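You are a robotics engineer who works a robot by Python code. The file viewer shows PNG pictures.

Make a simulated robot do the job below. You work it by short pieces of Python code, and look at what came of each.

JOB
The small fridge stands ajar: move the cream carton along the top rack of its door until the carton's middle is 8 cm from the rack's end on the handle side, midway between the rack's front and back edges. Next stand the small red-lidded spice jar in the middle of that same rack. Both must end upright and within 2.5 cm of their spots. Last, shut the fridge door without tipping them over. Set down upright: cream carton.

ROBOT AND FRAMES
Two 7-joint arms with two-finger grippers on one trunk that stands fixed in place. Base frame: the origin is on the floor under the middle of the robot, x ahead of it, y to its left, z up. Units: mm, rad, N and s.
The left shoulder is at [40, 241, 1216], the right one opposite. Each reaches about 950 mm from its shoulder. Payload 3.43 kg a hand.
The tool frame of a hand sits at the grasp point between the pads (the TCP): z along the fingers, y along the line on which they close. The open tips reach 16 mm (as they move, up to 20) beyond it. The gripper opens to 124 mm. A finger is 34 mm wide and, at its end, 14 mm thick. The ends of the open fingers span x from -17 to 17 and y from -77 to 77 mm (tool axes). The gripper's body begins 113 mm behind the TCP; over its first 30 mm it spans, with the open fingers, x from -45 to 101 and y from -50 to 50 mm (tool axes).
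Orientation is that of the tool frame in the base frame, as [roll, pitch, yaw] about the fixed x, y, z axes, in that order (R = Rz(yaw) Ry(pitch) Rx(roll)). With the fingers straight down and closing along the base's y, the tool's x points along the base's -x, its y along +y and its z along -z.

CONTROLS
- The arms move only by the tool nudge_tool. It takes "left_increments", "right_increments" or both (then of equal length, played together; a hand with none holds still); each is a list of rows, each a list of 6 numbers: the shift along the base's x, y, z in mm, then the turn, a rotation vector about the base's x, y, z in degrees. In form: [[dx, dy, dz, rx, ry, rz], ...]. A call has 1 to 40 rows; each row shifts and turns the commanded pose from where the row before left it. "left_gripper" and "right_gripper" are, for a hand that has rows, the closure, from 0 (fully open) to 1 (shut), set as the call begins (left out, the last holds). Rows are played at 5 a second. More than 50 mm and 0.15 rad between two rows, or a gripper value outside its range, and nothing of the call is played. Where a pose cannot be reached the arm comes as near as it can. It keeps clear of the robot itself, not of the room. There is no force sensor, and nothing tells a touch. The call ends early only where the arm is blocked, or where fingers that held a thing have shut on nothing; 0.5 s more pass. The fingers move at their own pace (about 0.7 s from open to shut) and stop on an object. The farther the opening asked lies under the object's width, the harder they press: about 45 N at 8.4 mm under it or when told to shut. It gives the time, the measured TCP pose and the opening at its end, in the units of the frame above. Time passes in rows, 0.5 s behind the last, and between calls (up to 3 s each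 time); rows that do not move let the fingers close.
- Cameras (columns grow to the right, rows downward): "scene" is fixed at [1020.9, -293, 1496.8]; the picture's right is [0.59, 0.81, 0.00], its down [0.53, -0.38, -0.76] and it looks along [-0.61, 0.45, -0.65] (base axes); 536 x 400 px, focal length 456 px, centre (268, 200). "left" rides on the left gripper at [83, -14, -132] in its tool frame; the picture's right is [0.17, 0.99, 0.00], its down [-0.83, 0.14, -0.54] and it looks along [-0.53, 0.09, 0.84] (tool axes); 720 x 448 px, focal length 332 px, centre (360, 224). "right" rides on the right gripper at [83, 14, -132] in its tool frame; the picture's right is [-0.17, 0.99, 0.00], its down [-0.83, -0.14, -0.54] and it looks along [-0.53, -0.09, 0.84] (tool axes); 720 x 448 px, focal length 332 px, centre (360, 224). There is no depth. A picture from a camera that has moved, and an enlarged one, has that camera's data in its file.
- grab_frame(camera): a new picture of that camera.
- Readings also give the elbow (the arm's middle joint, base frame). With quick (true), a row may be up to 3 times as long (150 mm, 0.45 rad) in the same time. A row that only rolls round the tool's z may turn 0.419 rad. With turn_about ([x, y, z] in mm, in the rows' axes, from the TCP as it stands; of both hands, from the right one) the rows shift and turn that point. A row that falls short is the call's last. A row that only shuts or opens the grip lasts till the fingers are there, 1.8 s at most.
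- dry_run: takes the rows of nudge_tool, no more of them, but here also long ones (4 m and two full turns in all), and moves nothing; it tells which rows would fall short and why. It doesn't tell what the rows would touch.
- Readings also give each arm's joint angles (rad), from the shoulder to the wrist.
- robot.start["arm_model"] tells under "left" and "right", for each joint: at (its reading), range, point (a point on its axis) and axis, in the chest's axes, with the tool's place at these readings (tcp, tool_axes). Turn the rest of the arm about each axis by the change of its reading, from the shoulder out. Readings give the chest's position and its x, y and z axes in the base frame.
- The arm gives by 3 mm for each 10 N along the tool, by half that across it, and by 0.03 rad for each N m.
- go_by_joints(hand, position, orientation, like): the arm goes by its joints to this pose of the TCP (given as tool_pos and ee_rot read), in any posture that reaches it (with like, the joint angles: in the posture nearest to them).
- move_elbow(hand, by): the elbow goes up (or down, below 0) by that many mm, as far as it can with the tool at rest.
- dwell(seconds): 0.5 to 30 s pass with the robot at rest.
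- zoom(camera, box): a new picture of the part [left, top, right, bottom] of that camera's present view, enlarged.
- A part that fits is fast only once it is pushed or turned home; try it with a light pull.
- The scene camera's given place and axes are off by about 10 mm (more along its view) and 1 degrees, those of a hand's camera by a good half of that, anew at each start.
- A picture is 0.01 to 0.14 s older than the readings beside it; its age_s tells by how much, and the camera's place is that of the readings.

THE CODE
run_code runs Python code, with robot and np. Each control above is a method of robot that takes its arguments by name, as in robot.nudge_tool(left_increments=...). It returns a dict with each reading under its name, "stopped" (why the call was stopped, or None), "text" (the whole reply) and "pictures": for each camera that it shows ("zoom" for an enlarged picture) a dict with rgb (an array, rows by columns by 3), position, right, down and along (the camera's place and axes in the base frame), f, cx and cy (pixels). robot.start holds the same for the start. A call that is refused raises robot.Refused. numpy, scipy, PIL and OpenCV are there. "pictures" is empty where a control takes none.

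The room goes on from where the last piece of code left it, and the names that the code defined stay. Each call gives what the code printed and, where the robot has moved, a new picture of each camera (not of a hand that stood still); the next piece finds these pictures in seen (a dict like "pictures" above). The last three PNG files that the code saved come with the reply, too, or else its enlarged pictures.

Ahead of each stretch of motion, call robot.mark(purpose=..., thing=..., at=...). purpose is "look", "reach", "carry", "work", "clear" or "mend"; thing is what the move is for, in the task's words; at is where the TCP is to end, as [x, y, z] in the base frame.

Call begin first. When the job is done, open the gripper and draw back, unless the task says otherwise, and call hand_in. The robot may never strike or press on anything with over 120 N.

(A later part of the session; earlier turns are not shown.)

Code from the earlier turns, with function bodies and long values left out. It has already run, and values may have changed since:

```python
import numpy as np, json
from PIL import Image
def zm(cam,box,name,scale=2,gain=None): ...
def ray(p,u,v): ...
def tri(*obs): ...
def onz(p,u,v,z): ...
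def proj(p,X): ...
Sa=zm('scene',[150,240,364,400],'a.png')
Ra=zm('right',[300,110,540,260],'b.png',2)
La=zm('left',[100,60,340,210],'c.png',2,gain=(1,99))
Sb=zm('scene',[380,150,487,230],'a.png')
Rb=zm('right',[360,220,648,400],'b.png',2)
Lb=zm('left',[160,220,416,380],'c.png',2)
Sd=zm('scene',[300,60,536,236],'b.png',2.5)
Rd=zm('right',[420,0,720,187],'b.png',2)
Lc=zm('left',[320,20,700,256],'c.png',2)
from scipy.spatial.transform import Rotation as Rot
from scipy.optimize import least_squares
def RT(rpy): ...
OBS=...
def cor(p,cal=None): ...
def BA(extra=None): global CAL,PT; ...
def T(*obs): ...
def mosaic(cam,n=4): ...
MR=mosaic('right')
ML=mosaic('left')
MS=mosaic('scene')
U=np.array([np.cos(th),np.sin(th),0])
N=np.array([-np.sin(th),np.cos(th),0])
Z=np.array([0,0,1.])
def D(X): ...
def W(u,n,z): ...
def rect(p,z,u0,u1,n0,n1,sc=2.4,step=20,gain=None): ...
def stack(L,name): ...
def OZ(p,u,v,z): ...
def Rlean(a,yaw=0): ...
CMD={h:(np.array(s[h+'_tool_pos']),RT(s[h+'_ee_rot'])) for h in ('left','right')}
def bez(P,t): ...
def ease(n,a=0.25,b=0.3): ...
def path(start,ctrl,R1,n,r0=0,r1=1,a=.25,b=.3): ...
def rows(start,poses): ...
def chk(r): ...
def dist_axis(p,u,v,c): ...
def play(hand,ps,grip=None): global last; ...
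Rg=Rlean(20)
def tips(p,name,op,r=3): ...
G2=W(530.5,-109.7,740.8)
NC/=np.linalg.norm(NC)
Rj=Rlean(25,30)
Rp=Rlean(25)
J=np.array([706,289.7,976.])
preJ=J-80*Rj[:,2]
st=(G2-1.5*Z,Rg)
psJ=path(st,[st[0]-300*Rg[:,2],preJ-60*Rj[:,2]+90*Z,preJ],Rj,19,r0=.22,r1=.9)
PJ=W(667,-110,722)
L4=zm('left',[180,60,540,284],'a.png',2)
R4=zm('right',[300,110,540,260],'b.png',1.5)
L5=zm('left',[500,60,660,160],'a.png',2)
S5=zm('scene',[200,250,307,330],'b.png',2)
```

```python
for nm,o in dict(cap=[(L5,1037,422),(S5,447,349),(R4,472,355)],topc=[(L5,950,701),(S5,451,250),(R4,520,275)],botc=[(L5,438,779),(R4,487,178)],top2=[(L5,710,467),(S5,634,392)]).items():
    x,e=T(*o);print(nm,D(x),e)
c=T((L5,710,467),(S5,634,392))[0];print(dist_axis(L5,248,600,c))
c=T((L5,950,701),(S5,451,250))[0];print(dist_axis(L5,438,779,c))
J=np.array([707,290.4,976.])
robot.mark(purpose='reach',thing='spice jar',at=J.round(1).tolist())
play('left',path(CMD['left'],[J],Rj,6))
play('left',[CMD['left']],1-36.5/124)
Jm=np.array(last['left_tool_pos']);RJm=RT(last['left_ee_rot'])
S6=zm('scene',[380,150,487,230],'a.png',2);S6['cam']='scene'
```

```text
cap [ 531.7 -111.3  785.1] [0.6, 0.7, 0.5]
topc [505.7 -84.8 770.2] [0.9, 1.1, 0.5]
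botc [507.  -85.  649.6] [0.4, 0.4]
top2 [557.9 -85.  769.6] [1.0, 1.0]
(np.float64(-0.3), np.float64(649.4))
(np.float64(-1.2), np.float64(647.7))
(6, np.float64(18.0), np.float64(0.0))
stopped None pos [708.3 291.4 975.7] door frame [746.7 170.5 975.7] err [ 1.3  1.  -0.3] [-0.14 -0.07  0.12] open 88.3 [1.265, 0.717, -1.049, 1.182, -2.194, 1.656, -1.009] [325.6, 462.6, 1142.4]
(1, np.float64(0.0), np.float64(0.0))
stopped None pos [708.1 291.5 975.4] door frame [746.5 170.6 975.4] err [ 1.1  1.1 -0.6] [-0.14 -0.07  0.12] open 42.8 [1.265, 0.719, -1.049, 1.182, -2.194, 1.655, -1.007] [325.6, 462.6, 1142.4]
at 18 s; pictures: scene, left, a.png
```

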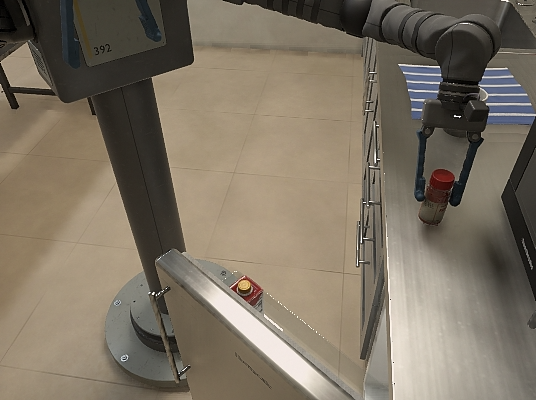

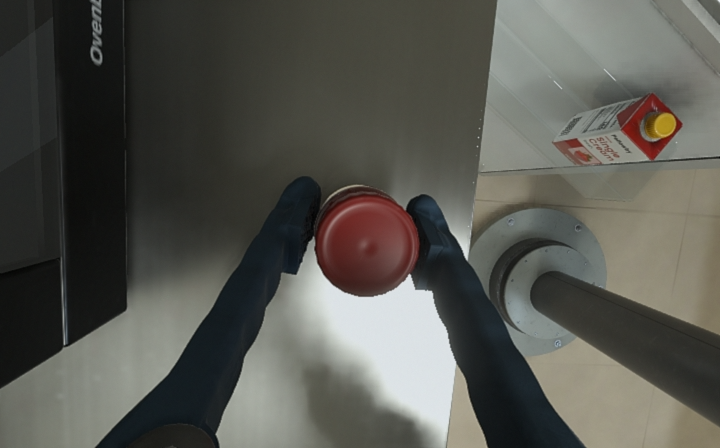

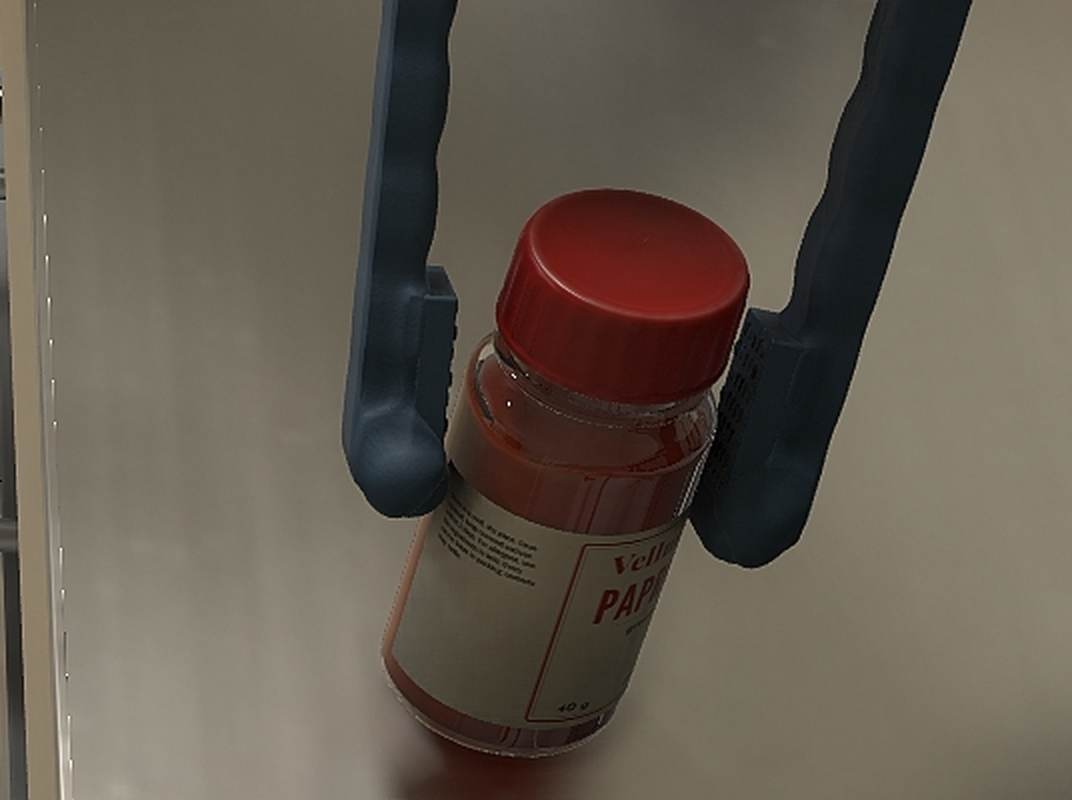

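```python
V=[(L5,[((1,-1,1),(949,184)),((-1,-1,1),(1185,425)),((-1,1,1),(950,701)),((1,1,1),(710,467)),((1,1,0),(248,600)),((-1,1,0),(438,779)),((1,-1,0),(427,382))],0),
   (R4,[((-1,1,1),(520,277)),((1,1,1),(536,381)),((1,-1,1),(421,403)),((-1,-1,1),(401,301)),((-1,1,0),(487,177)),((-1,-1,0),(385,199))],0),
   (Ra,[((-1,1,1),(751,706)),((1,1,1),(769,820)),((1,-1,1),(632,844)),((-1,-1,1),(610,733)),((-1,1,0),(706,544)),((-1,-1,0),(581,568))],1)]
def rs(x):
    u,n,zb,a,b,u2=x[:6];r=[]
    for i,(p,L,k) in enumerate(V):
        off=x[6+2*i:8+2*i];r+=list(off/5)
        for (su,sn,t),uv in L:
            w=a if t else b
            r+=list((proj(cor(p),W((u2 if k else u)+su*w,n+sn*w,770.5 if t else zb))+off-uv)/1.5)
    return r
o=least_squares(rs,[531,-110,650,26,26,666,0,0,0,0,0,0]);print(o.x.round(1),o.cost)
for z in (908,910,912): print(z,np.linalg.norm((OZ(Lb,1056,518,z)-PT['lid'])[:2]),np.linalg.norm((OZ(Sb,500,757,z)-PT['lid'])[:2]))
PJ=W(666.5,-109.5,717)
top=W(664,-100,830)
A=path(CMD['left'],[J+75*Z,W(640,60,1075),W(655,-70,960),top],Rp,16,r0=.15,r1=.8,a=.25,b=.0)
for p,R in A: print(np.round(p),D(p),round(p@NC), 'body',round((p-R[:,2]*160)@NC),round((p-R[:,2]*160)[2]))
```

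```text
[ 5.329e+02 -1.102e+02  6.503e+02  2.620e+01  2.570e+01  6.685e+02
 -2.000e-01 -1.000e-01 -2.700e+00 -6.000e-01 -6.000e-01 -2.100e+00] 11.104823818996723
908 16.171885236408503 18.315614523701612
910 18.328219142591447 20.45757758857173
912 20.45830513007095 22.542140830475265
[707. 290. 980.] [745.1 169.6 979.7] 709 body 714 1125
[706. 288. 991.] [743.6 168.  990.7] 707 body 712 1136
[ 701.  281. 1007.] [ 737.7  161.  1006.9] 698 body 703 1152
[ 691.  262. 1023.] [ 725.2  144.3 1022.5] 678 body 684 1168
[ 680.  236. 1031.] [ 709.8  120.1 1030.7] 652 body 661 1176
[ 671.  207. 1031.] [ 695.7   93.8 1030.8] 625 body 638 1176
[ 663.  179. 1025.] [ 683.8   67.  1024.6] 600 body 617 1170
[ 659.  152. 1014.] [ 674.5   40.9 1013.6] 577 body 598 1159
[656. 126. 999.] [667.6  15.9 998.6] 557 body 582 1144
[655. 102. 980.] [662.9  -7.5 980.5] 540 body 568 1125
[656.  80. 960.] [660.1 -29.  959.8] 526 body 557 1105
[658.  61. 937.] [658.9 -48.3 937. ] 514 body 548 1082
[661.  44. 912.] [659.1 -65.3 912.3] 504 body 542 1057
[664.  30. 886.] [660.2 -79.8 886.2] 497 body 535 1031
[668.  19. 859.] [662.  -91.5 858.6] 492 body 530 1004
[671.  11. 830.] [ 664. -100.  830.] 488 body 527 975
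at 18 s; pictures: none, as the robot has not moved
```

```python
PJ=W(666.3,-109.3,715.8)
B=path(A[-1],[W(666.3,-109.3,797),W(666.3,-109.3,780),PJ],Rp,8,a=0,b=1)
print(robot.dry_run(left_increments=rows(CMD['left'],A+B))['text'])
robot.mark(purpose='carry',thing='spice jar',at=PJ.round(1).tolist())
play('left',A+B)
R7=zm('right',[360,180,480,255],'a.png',1.5);R7['cam']='right'
S7=zm('scene',[240,290,361,380],'b.png',2);S7['cam']='scene'
L7=robot.grab_frame(camera='left')['pictures']['left'];L7['cam']='left'
stack([rect(L7,z,440,900,-190,-30,sc=3) for z in (720,751.5)],'c.png')
```

```text
every row is in reach
(24, np.float64(29.9), np.float64(3.3))
stopped None pos [675.3   3.7 715.8] door frame [ 666.6 -107.8  715.8] err [0.1 1.5 0. ] [ 0.08 -0.02 -0.16] open 42.8 [1.049, 0.024, -1.155, 0.513, -2.114, 1.26, -1.452] [364.5, 225.4, 1045.1]
at 23 s; pictures: scene, left, a.png, b.png, c.png
```

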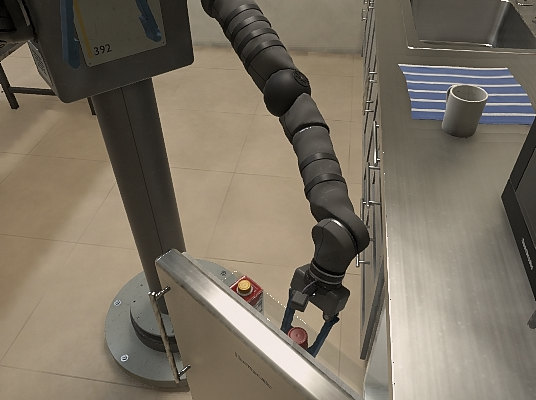

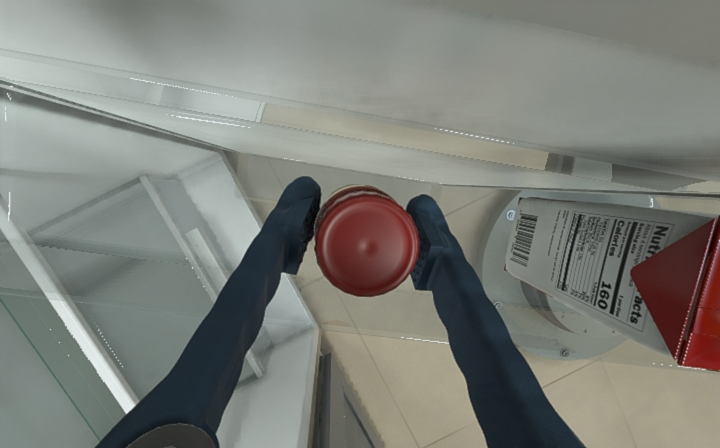

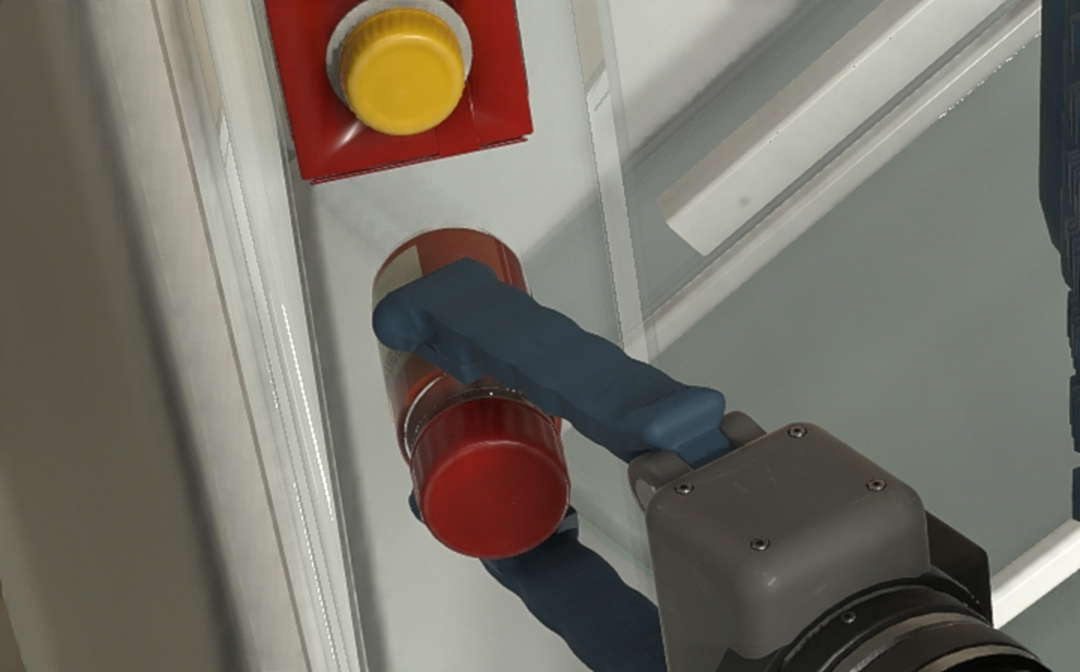

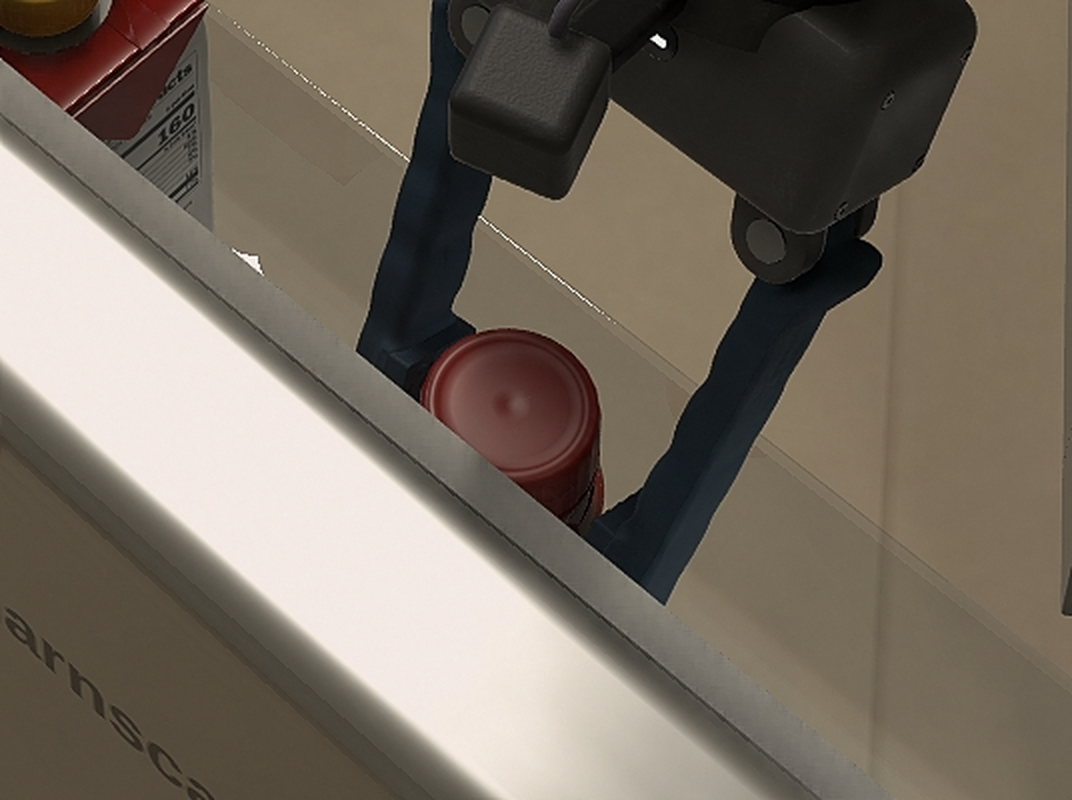

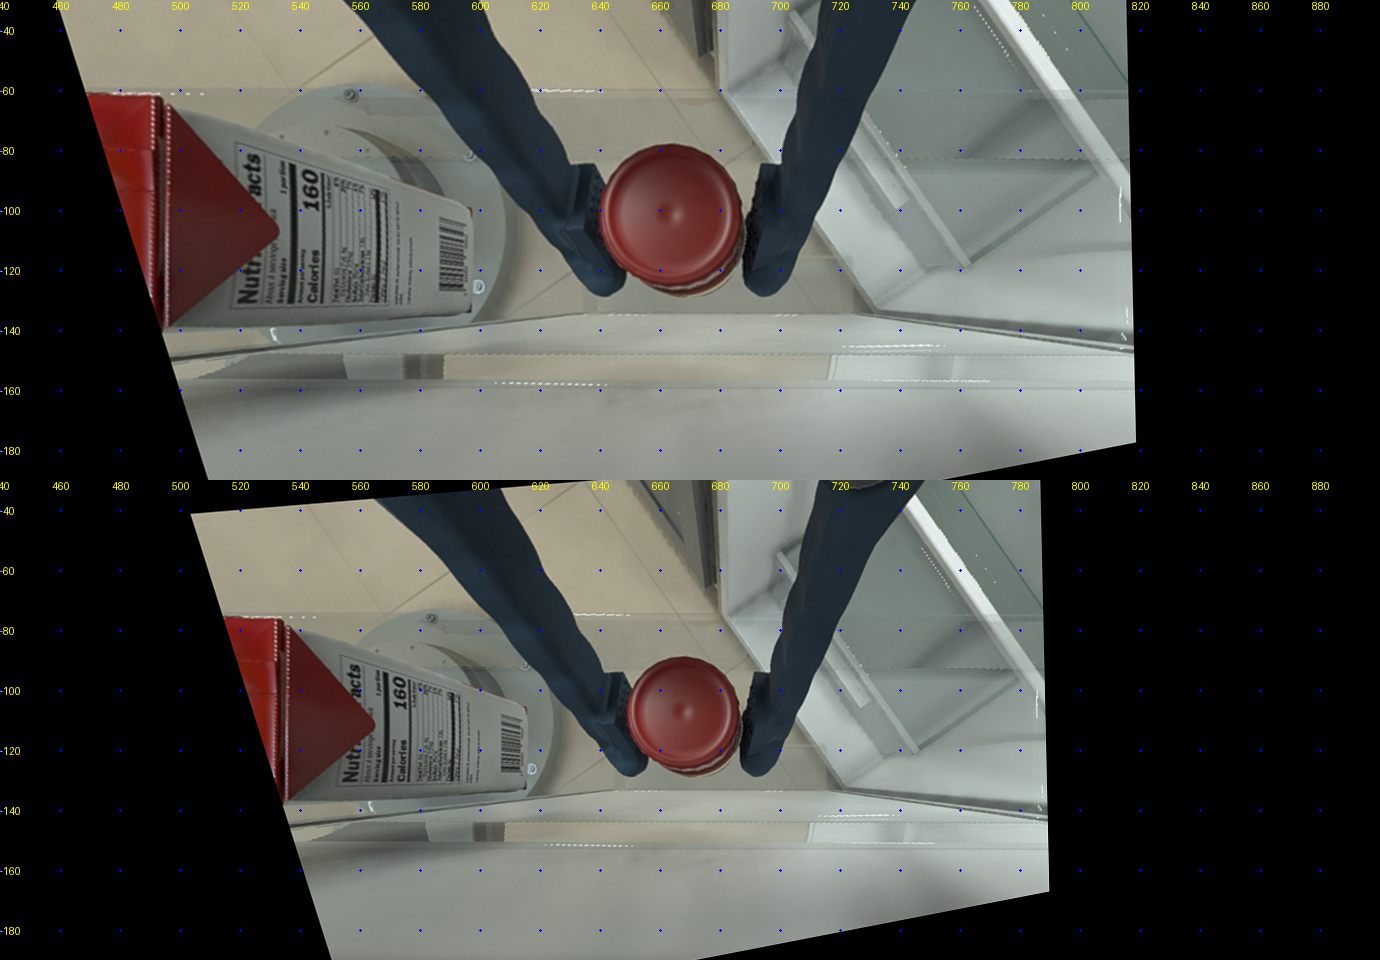

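```python
print('lid',D(T((R7,495,499),(S7,511,402),(L7,368,247))[0]))
def vline(*obs):
    A=np.zeros((2,2));b=np.zeros(2)
    for p,u,v in obs:
        o,d=ray(cor(p),u,v);n=np.array([-d[1],d[0]]);n/=np.linalg.norm(n);A+=np.outer(n,n);b+=n*(n@o[:2])
    return np.linalg.solve(A,b)
dv=PT['h1f']-PT['h1n']+PT['h4f']-PT['h4n'];print('cabinet dir',np.degrees(np.arctan2(dv[1],dv[0])))
print(T((Rd,305,552),(Lc,215,432)),vline((Rd,305,552),(Lc,215,432)),vline((Rd,680,896),(Lc,283,860)))
print('drawer front',T((Rd,598,589),(Lc,302,523)),T((Rd,866,823),(Lc,357,722)))
stack([rect(p,842,370,990,-290,-130,sc=2.2,gain=2) for p in (MR,ML,MS)],'c.png')
def crop(p,box,name,sc=1):
    b=[int(v*4) for v in box];I=Image.fromarray(p['rgb']).crop(b);I=I.resize((int(I.width*sc),int(I.height*sc)),Image.LANCZOS);I.save(name)
    q=dict(p);q['rgb']=np.array(I);q['f']=p['f']*sc;q['cx']=(p['cx']-b[0])*sc;q['cy']=(p['cy']-b[1])*sc;return q
Re=crop(MR,[440,100,640,250],'a.png',1.5);Le=crop(ML,[300,120,440,270],'b.png',1.5)
```

```text
lid [ 668.1 -108.2  754. ]
cabinet dir 134.15139186760862
(array([621.1, 356. ,  59.9]), [1.1, 1.1]) [618.27728425 354.12389873] [632.00366554 362.33062174]
drawer front (array([535.6, 372.1, 493.9]), [9.0, 9.0]) (array([560. , 382.6, 732.7]), [1.5, 1.5])
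at 23 s; pictures: c.png, a.png, b.png
```

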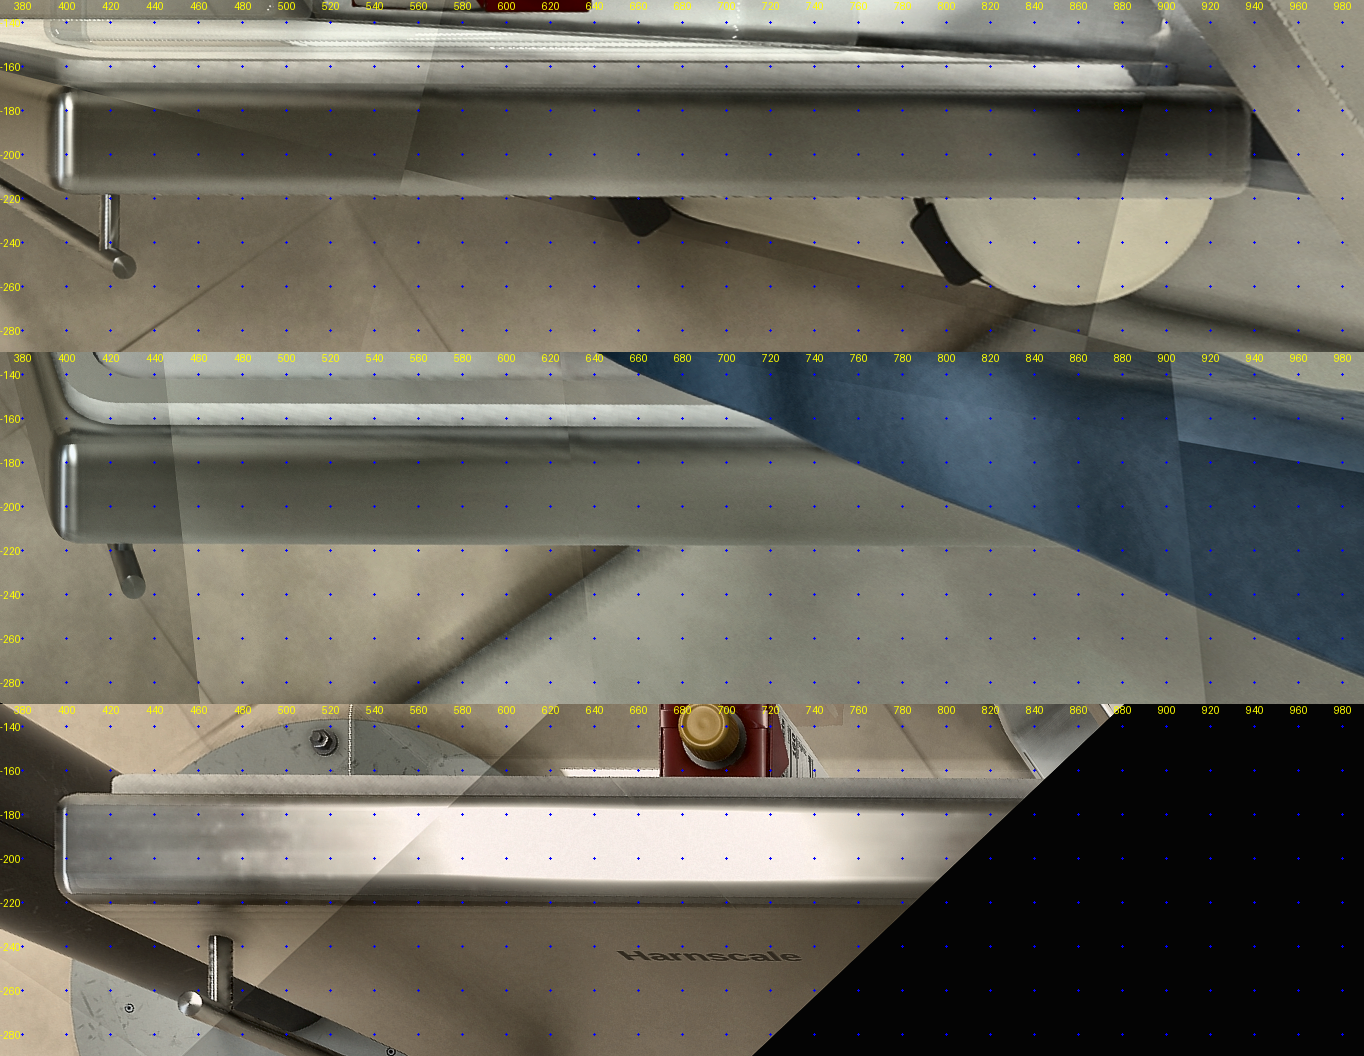

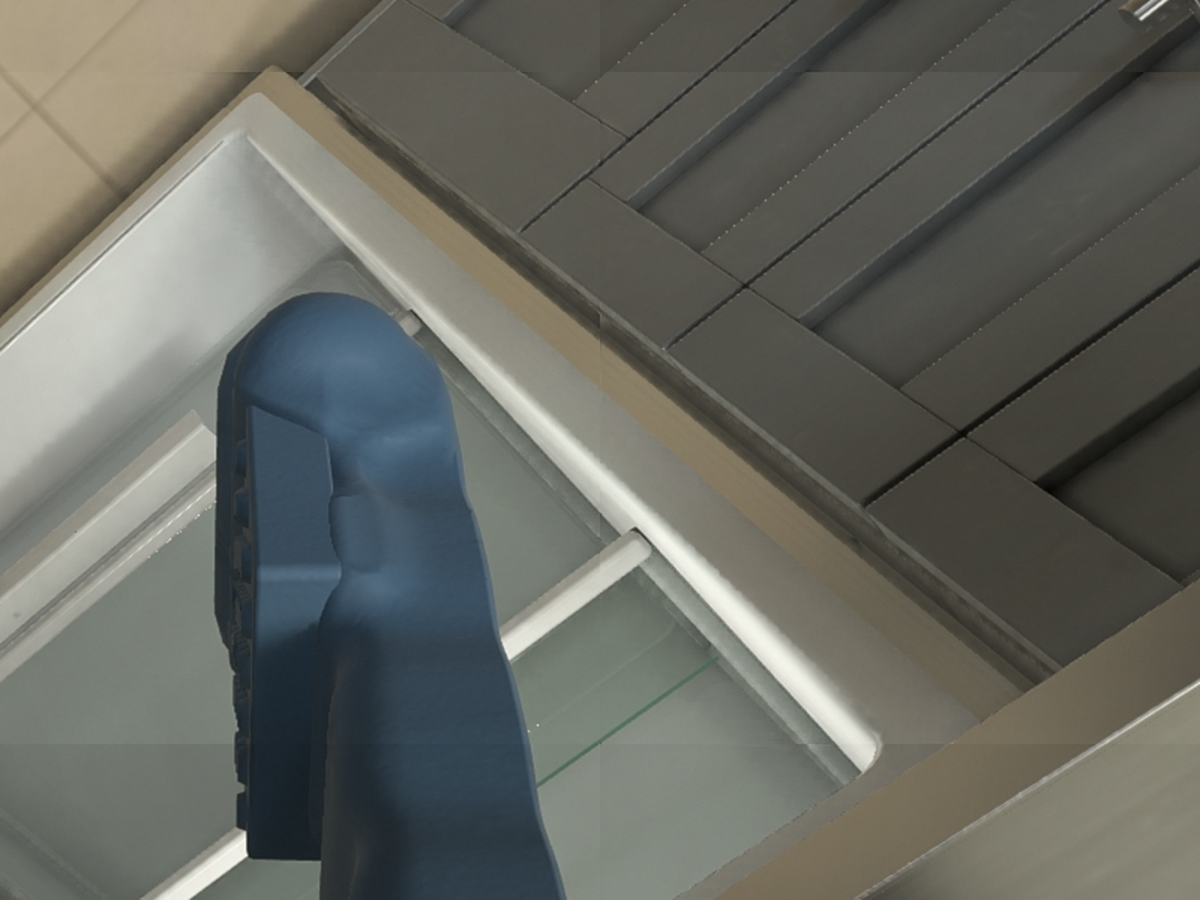

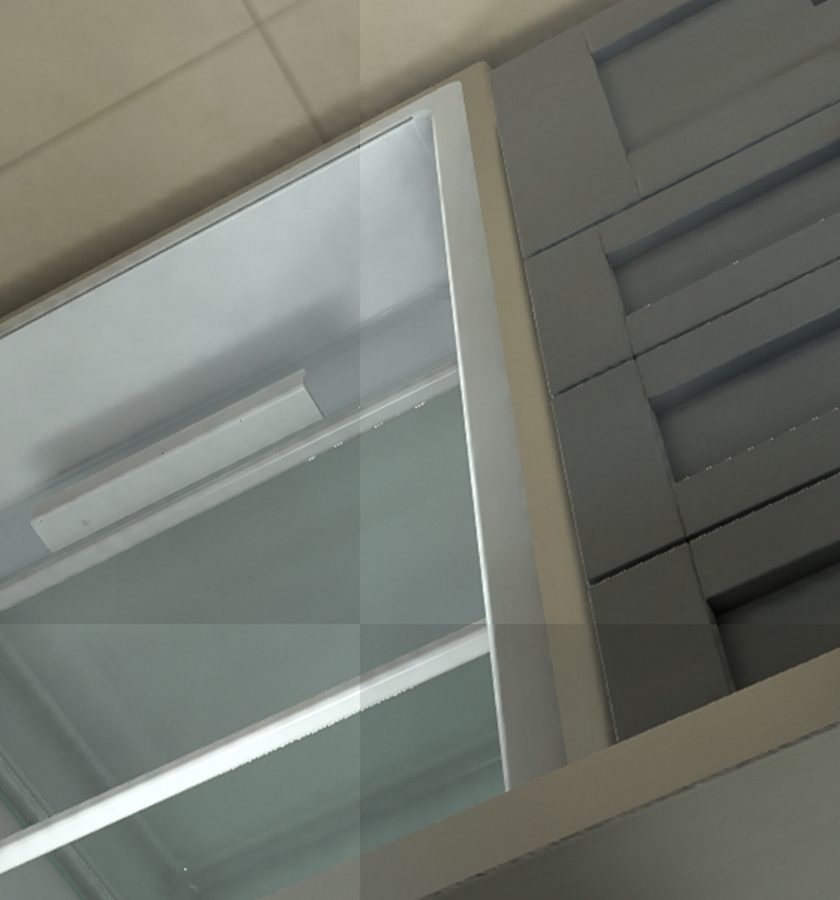

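```python
ac=np.radians(134.2);TC=np.array([np.cos(ac),np.sin(ac),0]);NC=np.array([np.sin(ac),-np.cos(ac),0])
def C(x): x=np.r_[x,0][:3];return np.round([x@TC,x@NC,x[2]],1)
print('flange',C(vline((Re,978,722),(Le,568,765))),C(T((Re,257,93),(Le,460,82))[0]))
print('body',C(vline((Re,1020,690),(Le,608,742))),C(T((Re,273,67),(Le,487,62))[0]))
print('drawer',C(T((Re,866,505),(Le,590,584))[0]),C(T((Re,668,349),(Le,553,397))[0]),C(T((Re,962,434),(Le,688,541))[0]))
print('h4n',C(PT['h4n']),'counter edge',C(OZ(Lb,1440,172,910)),C(OZ(Rb,128,775,910)))
print('door hinge end',C(W(938,-170,0)),C(W(938,-219,0)),C(W(938,-160,0)))
print('handle bottom',D(T((Sa,143,708),(Ra,190,30))[0]),D(PT['htop']))
```

```text
flange [-176.9  693.1    0. ] [-178.6  694.4   56.6]
body [-162.1  691.8    0. ] [-160.1  698.1   34.1]
drawer [-151.3  668.5  733.3] [-151.4  668.6  588.7] [-115.8  669.9  731.2]
h4n [ 10.3 629.6 804.2] counter edge [-123.   629.3  910. ] [-726.1  629.1  910. ]
door hinge end [-673.7  674.4    0. ] [-714.   646.5    0. ] [-665.5  680.1    0. ]
handle bottom [ 434.8 -257.8  471.7] [ 436.  -257.7  815.4]
at 23 s; pictures: none, as the robot has not moved
```

```python
PHI=-(189.4-134.2)
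def Rz(d): return Rot.from_euler('z',d,degrees=True).as_matrix()
a0=W(396,-218.5,0);a1=-161*TC+633*NC
H=np.r_[np.linalg.solve((np.eye(3)-Rz(PHI))[:2,:2],(a1-Rz(PHI)@a0)[:2]),0];print('hinge',H,D(H),C(H))
def Rpush(psi,p=40):
    psi,p=np.radians([psi,p]);z=np.array([np.cos(p)*np.cos(psi),np.cos(p)*np.sin(psi),-np.sin(p)]);x=np.array([-np.sin(psi),np.cos(psi),0]);return np.array([x,np.cross(z,x),z]).T
def pushpose(phi):
    R=Rpush(85+(52-85)*phi/PHI);m=R.T@(Rz(phi)@N);sup=13*m[2]+7*abs(m[1])+10*abs(m[0])+7
    return H+Rz(phi)@(W(510,-218.7-sup,795)-H),R
pp,Rr=pushpose(2.2)
RA=path(CMD['right'],[pp-130*Rr[:,2]+90*Z,pp],Rr,19,r0=.0,r1=.9)
st=(PJ-2*Z,Rp);LH=np.array([470,290,1100.])
LA=path(st,[st[0]-290*Rp[:,2],LH],Rp,19)
for (p,R),(q,S) in zip(RA,LA): print(D(p),D(q),C(q))
PU=[pushpose(f) for f in np.linspace(2.2,PHI-1,12)[1:]]
rl=rows(CMD['left'],[st]+LA+[LA[-1]]*11);rr=rows(CMD['right'],[CMD['right']]+RA+PU)
print(chk(rl),chk(rr),robot.dry_run(left_increments=rl,right_increments=rr)['text'])
```

```text
hinge [951.61826714 -45.46992708   0.        ] [ 931.1 -201.9    0. ] [-696.   650.5    0. ]
[ 309.4 -148.3 1220.1] [ 666.3 -107.6  717.5] [-467.7  486.6  717.5]
[ 315.1 -154.9 1212.1] [ 666.2 -102.3  728.7] [-463.3  489.5  728.7]
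[ 324.6 -165.6 1198.5] [665.7 -93.2 747.1] [-455.6  494.2  747.1]
[ 337.9 -180.2 1179.2] [664.2 -80.  772.7] [-443.9  500.5  772.7]
[ 354.8 -198.3 1153.9] [661.2 -62.2 804.9] [-427.5  508.1  804.9]
[ 372.6 -216.4 1126.3] [656.3 -42.4 838.2] [-408.5  515.5  838.2]
[ 390.1 -233.3 1097.8] [649.8 -21.5 870.6] [-387.6  522.   870.6]
[ 407.4 -248.7 1068.4] [6.415e+02 4.000e-01 9.018e+02] [-364.8  527.6  901.8]
[ 424.4 -262.3 1037.9] [631.4  23.3 931.8] [-340.3  532.4  931.8]
[ 440.8 -273.8 1006.3] [619.6  47.2 960.4] [-313.9  536.3  960.4]
[ 456.5 -282.5  973.5] [606.   71.9 987.4] [-285.9  539.2  987.4]
[ 471.3 -287.8  939.5] [ 590.8   97.3 1012.9] [-256.3  541.1 1012.9]
[ 484.6 -289.   904.5] [ 573.9  123.3 1036.6] [-225.3  542.1 1036.6]
[ 495.6 -285.5  870.3] [ 556.2  148.9 1057.8] [-194.2  542.1 1057.8]
[ 503.  -278.8  842.5] [ 540.8  170.2 1074. ] [-167.9  541.5 1074. ]
[ 507.6 -271.2  821.3] [ 528.2  186.9 1085.8] [-147.1  540.7 1085.8]
[ 510.2 -264.5  806.5] [ 519.   198.8 1093.8] [-132.   539.9 1093.8]
[ 511.5 -260.   797.9] [ 513.3  206.  1098.5] [-122.8  539.3 1098.5]
[ 511.9 -258.4  795. ] [ 511.4  208.5 1100. ] [-119.8  539.1 1100. ]
(31, np.float64(39.1), np.float64(0.0)) (31, np.float64(39.5), np.float64(4.1)) right hand would fall short: row 14, 15, 16 (row 14: joint 7 at its end (1 is at the shoulder); short by 3.0 mm and 0.0 rad; no clear posture reaches the last pose from here; it does with the tool turned by [0.209, -0.157, 0.0] rad about the base axes)
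at 23 s; pictures: scene
```

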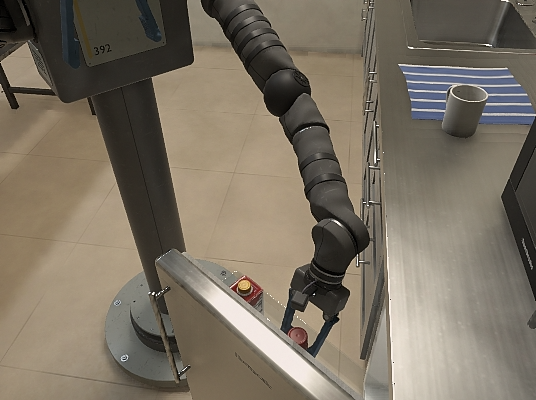

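```python
def Rpush(psi,p,roll):
    psi,p=np.radians([psi,p]);z=np.array([np.cos(p)*np.cos(psi),np.cos(p)*np.sin(psi),-np.sin(p)]);x=np.array([-np.sin(psi),np.cos(psi),0]);return np.array([x,np.cross(z,x),z]).T@Rz(roll)
def pushpose(phi):
    y0,y1,p,roll=PAR
    R=Rpush(y0+(y1-y0)*phi/PHI,p,roll);m=R.T@(Rz(phi)@N);sup=13*m[2]+7*abs(m[1])+10*abs(m[0])+7
    return H+Rz(phi)@(W(510,-218.7-sup,790)-H),R
for PAR in [(85,48,40,90),(75,48,40,90),(75,48,40,50),(75,48,30,90)]:
    pp,Rr=pushpose(2.2)
    RA=path(CMD['right'],[pp-130*Rr[:,2]+90*Z,pp],Rr,19,r0=.0,r1=.92)
    PU=[pushpose(f) for f in np.linspace(2.2,PHI-1,12)[1:]]
    rl=rows(CMD['left'],[st]+LA+[LA[-1]]*11);rr=rows(CMD['right'],[CMD['right']]+RA+PU)
    print(PAR,Rr[:,0].round(2),chk(rr),robot.dry_run(left_increments=rl,right_increments=rr)['text'])
```

```text
(85, 48, 40, 90) [0.04 0.64 0.77] (31, np.float64(39.4), np.float64(8.5)) every row is in reach
(75, 48, 40, 90) [0.15 0.62 0.77] (31, np.float64(39.5), np.float64(9.2)) every row is in reach
(75, 48, 40, 50) [-0.51  0.63  0.59] (31, np.float64(39.3), np.float64(6.6)) every row is in reach
(75, 48, 30, 90) [0.12 0.49 0.87] (31, np.float64(39.5), np.float64(9.5)) every row is in reach
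at 23 s; pictures: scene
```

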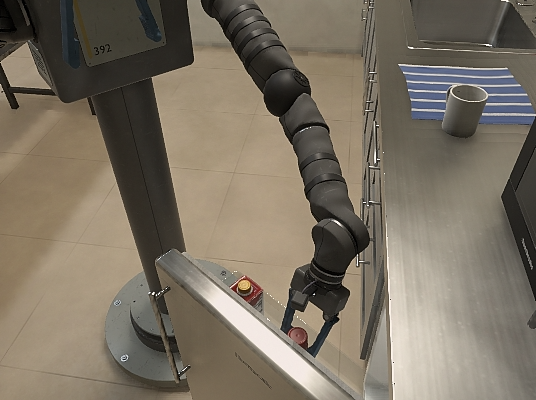

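```python
PAR=(85,48,38,90)
pp,Rr=pushpose(2.2)
RA=path(CMD['right'],[pp-130*Rr[:,2]+90*Z,pp],Rr,21,r0=.0,r1=.92)
LA=path(st,[st[0]-290*Rp[:,2],LH],Rp,21)
PU=[pushpose(f) for f in np.linspace(2.2,PHI-1,12)[1:]]
t=robot.dry_run(left_increments=rows(CMD['left'],[st]+LA+[LA[-1]]*11),right_increments=rows(CMD['right'],[CMD['right']]+RA+PU))['text'];print(t)
assert t.startswith('every row')
robot.mark(purpose='clear',thing='spice jar',at=st[0].round(1).tolist())
play('left',[st],0.32)
assert last['left_opening']>75
robot.mark(purpose='reach',thing='fridge door',at=pp.round(1).tolist())
last=robot.nudge_tool(left_increments=rows(CMD['left'],LA),right_increments=rows(CMD['right'],RA),left_gripper=0,right_gripper=1)
CMD['left']=LA[-1];CMD['right']=RA[-1];print(last['text'])
```

```text
every row is in reach
(1, np.float64(2.0), np.float64(0.0))
stopped None pos [675.8   3.1 714. ] door frame [ 667.  -108.5  714. ] err [0.6 0.9 0.2] [-0.11  0.07 -0.21] open 83.7 [1.049, 0.017, -1.154, 0.496, -2.11, 1.255, -1.461] [367.0, 218.0, 1046.2]
t: 28.3
left_tool_pos: [471.8, 290.0, 1099.4]
left_ee_rot: [3.14, -0.438, -1.408]
left_opening: 124.2
left_joint angles: [1.34, 1.187, -0.981, 1.92, -1.894, 1.963, -1.276]
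left_elbow: [201.4, 570.6, 1196.1]
right_tool_pos: [547.8, -172.7, 790.5]
right_ee_rot: [-3.133, -0.907, 1.503]
right_opening: 0.0
right_joint angles: [0.93, 0.857, -1.354, 1.377, -1.225, 1.047, -1.77]
right_elbow: [256.2, -497.2, 1067.2]
left joints allow a turn about the tool's z of: [1.745, -4.712]
right joints allow a turn about the tool's z of: [5.411, -1.222]
chest position: [0.9, 0.5, 1215.5]
chest axes: [[1.0, 0.0, 0.0], [0.0, 1.0, 0.0], [0.0, 0.0, 1.0]]
at 28 s; pictures: scene, right, left
```

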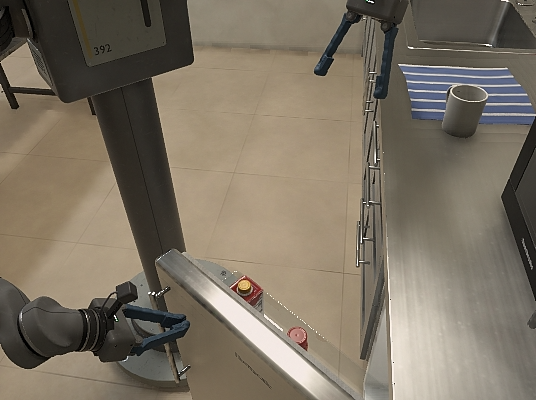

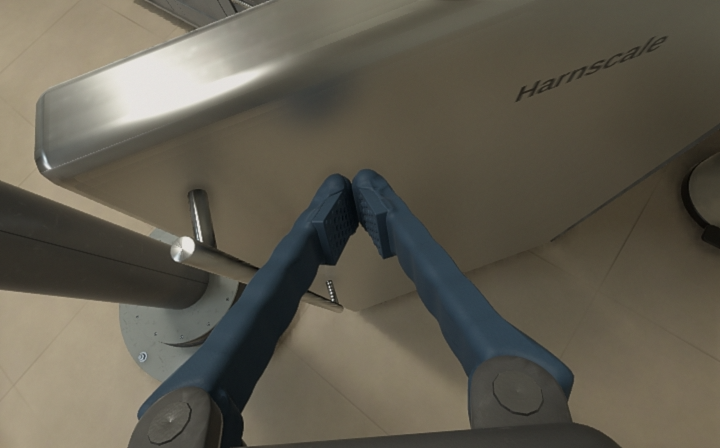

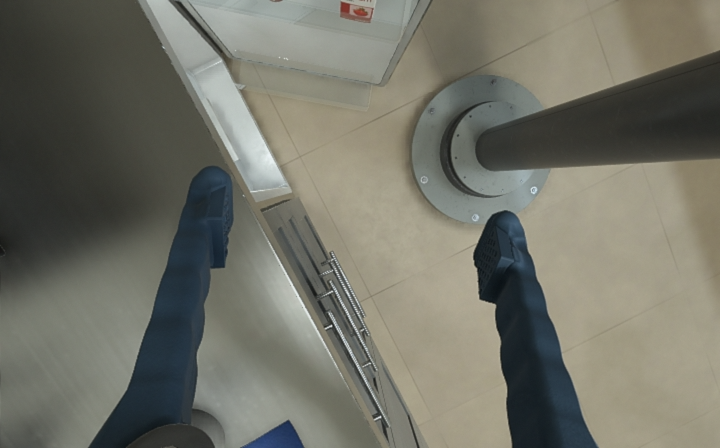

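```python
S8=zm('scene',[150,240,364,400],'a.png',2);S8['cam']='scene'
stack([rect(S8,z,420,860,-170,-40,sc=3) for z in (720,752,785)],'b.png')
R8=dict(seen['right']);R8['cam']='right'
print('handle top',D(T((R8,182,249),(S8,10,265))[0]),'post foot',D(T((R8,197,193),(S8,98,238))[0]))
```

```text
handle top [ 433.  -255.9  810.7] post foot [ 435.8 -220.2  795.2]
at 28 s; pictures: a.png, b.png
```

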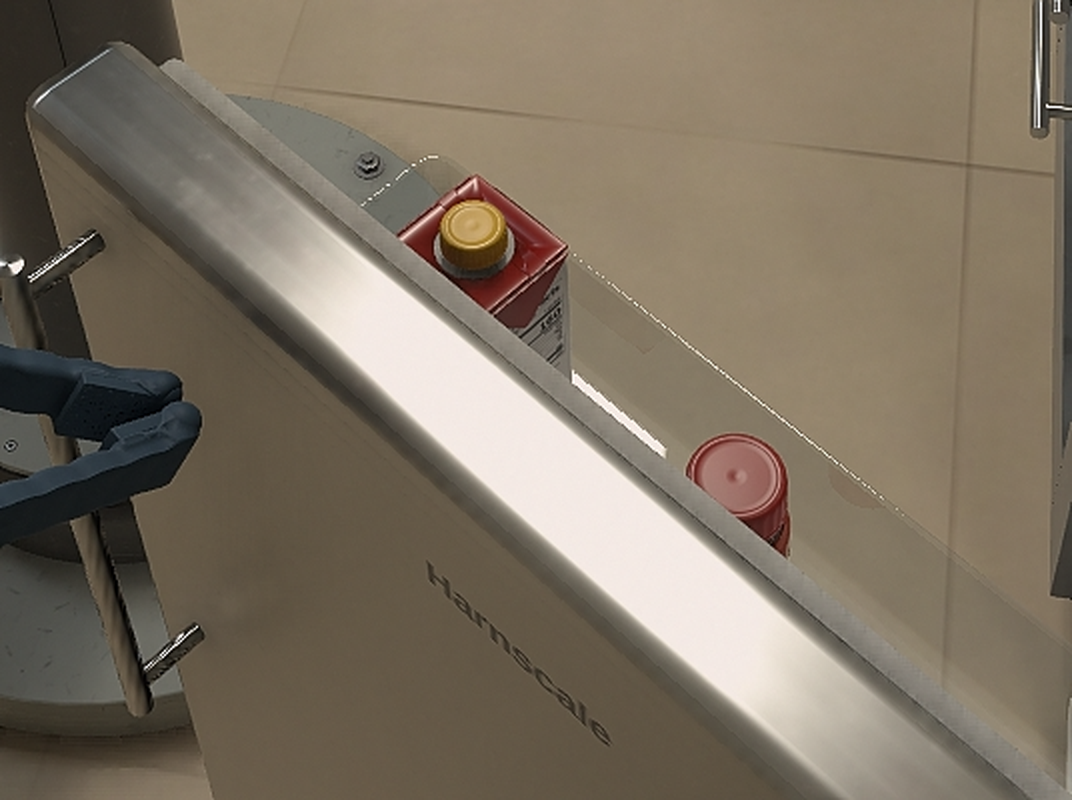

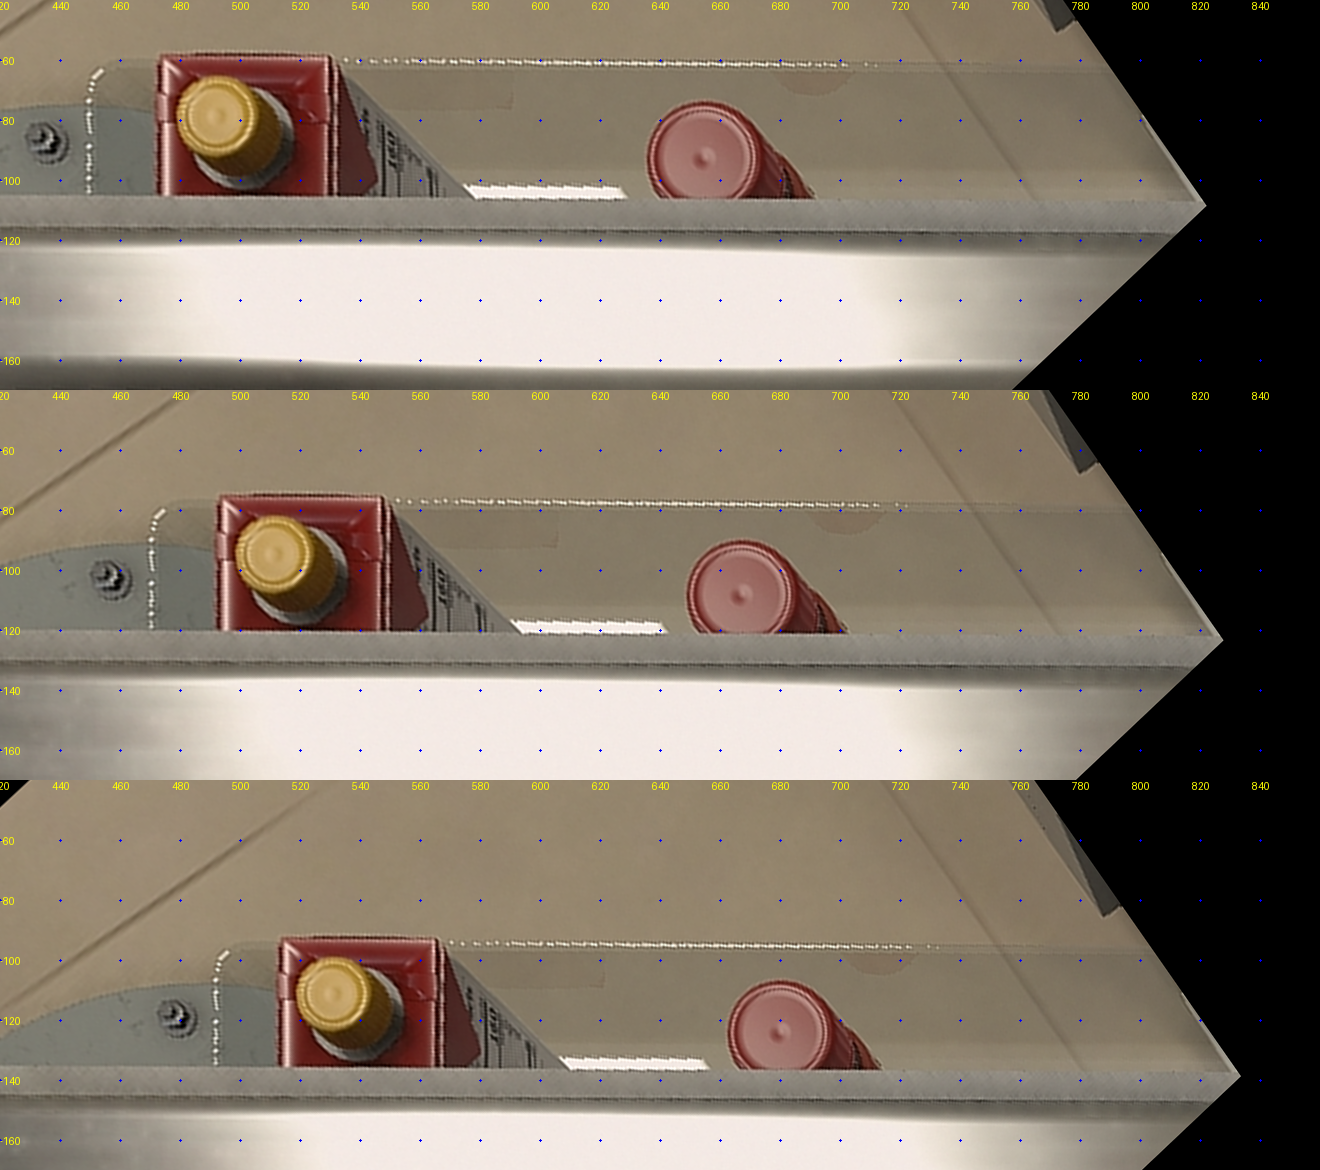

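```python
PU=[pushpose(2.2+(PHI+0.1-2.2)*e) for e in ease(33,.22,.5)[1:]]
t=robot.dry_run(right_increments=rows(CMD['right'],PU))['text'];print(t);assert t.startswith('every row')
robot.mark(purpose='work',thing='fridge door',at=PU[-1][0].round(1).tolist())
play('right',PU)
print(C(last['right_tool_pos']),C(PU[-1][0]))
S9=zm('scene',[290,170,451,290],'a.png',2);S9['cam']='scene'
L9=zm('left',[170,120,370,244],'b.png',1.6);L9['cam']='left'
```

```text
every row is in reach
(33, np.float64(20.1), np.float64(1.8))
stopped None pos [627.4 224.5 791. ] door frame [655.8 117.9 791. ] err [-0.6 -2.5  1. ] [ 0.13  0.1  -0.02] open 0.0 [0.874, -0.03, -1.304, 1.124, -2.833, 0.724, 0.241] [325.9, -198.3, 988.4]
[-276.5  606.3  791. ] [-275.1  608.4  790. ]
at 35 s; pictures: scene, right, a.png, b.png
```

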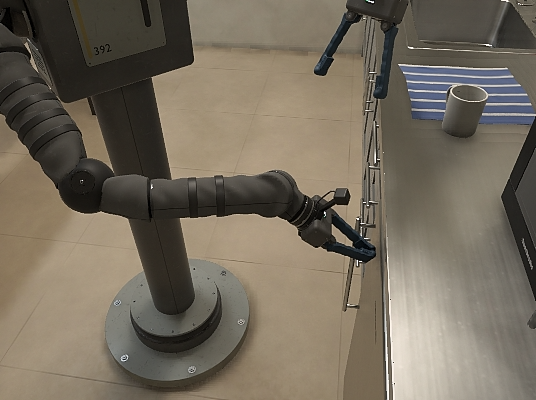

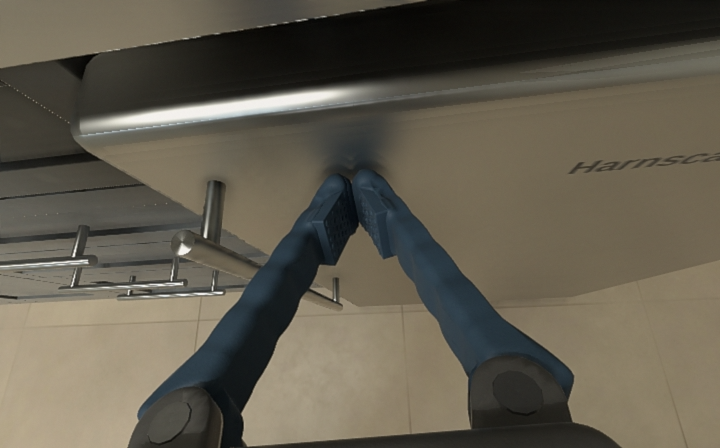

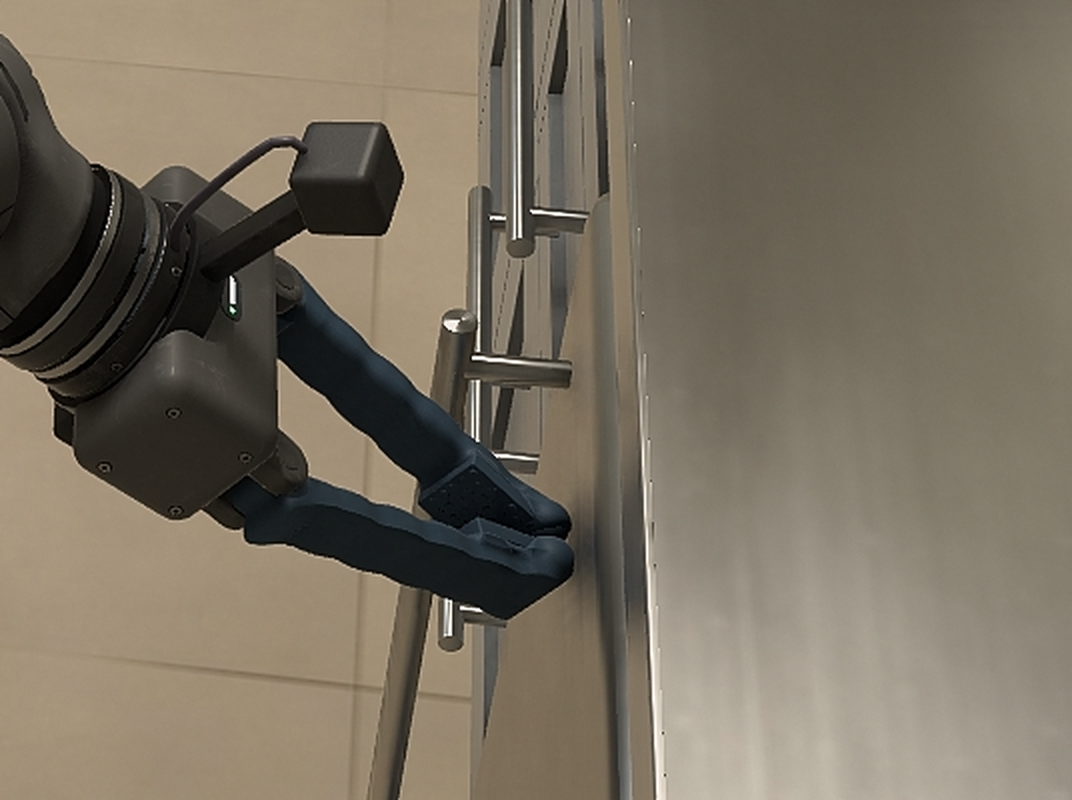

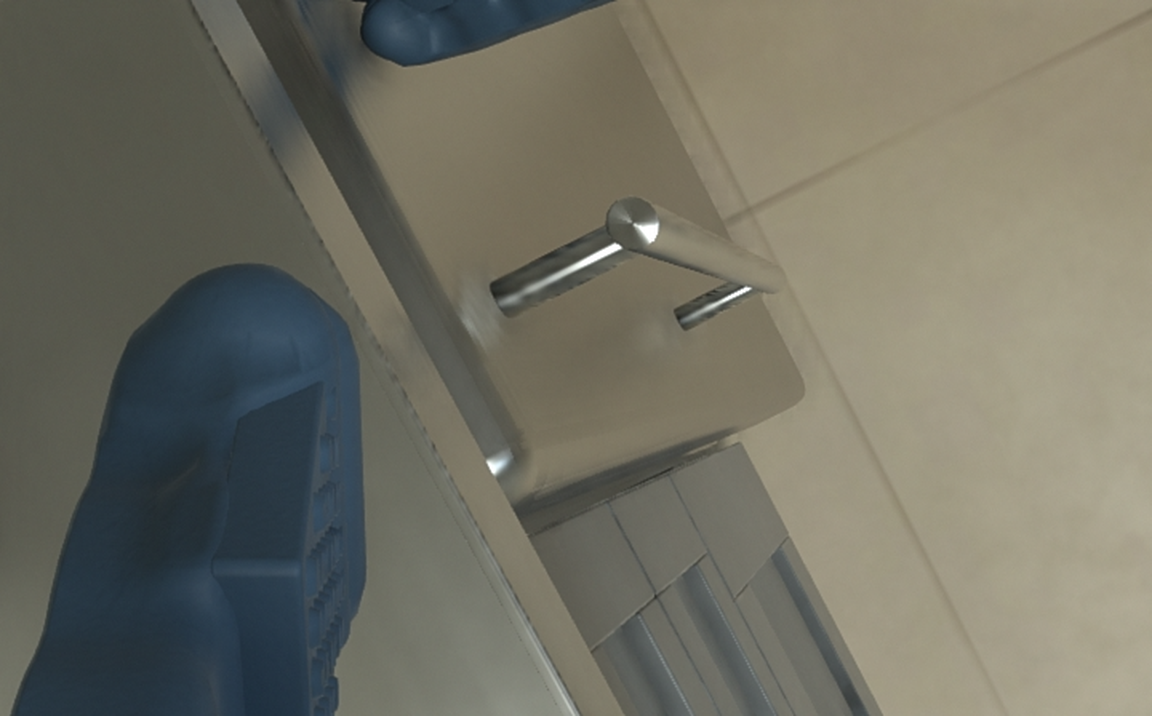

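```python
R9=dict(seen['right']);R9['cam']='right'
print('handle top',C(T((S9,459,321),(L9,633,224))[0]),'expected',C(H+Rz(PHI)@(PT['htop']-H)))
print('post foot',C(T((S9,572,374),(L9,497,299))[0]),'tip',C(T((S9,571,520),(L9,361,28))[0]))
M9=mosaic('right',2)
U0,N0=U.copy(),N.copy();U,N=-TC,NC
stack([rect(M9,841,140,520,600,720,sc=3.6,gain=3),rect(M9,872,140,520,600,720,sc=3.6,gain=3)],'a.png')
U,N=U0,N0
Lz=zm('left',[205,100,275,144],'b.png',1.3)
Sz=zm('scene',[300,230,528,400],'c.png',2);Sz['cam']='scene'
```

```text
handle top [-202.1  591.   814.5] expected [-201.   593.8  815.4]
post foot [-202.8  629.2  796.2] tip [-268.9  627.7  797.1]
at 35 s; pictures: a.png, b.png, c.png
```

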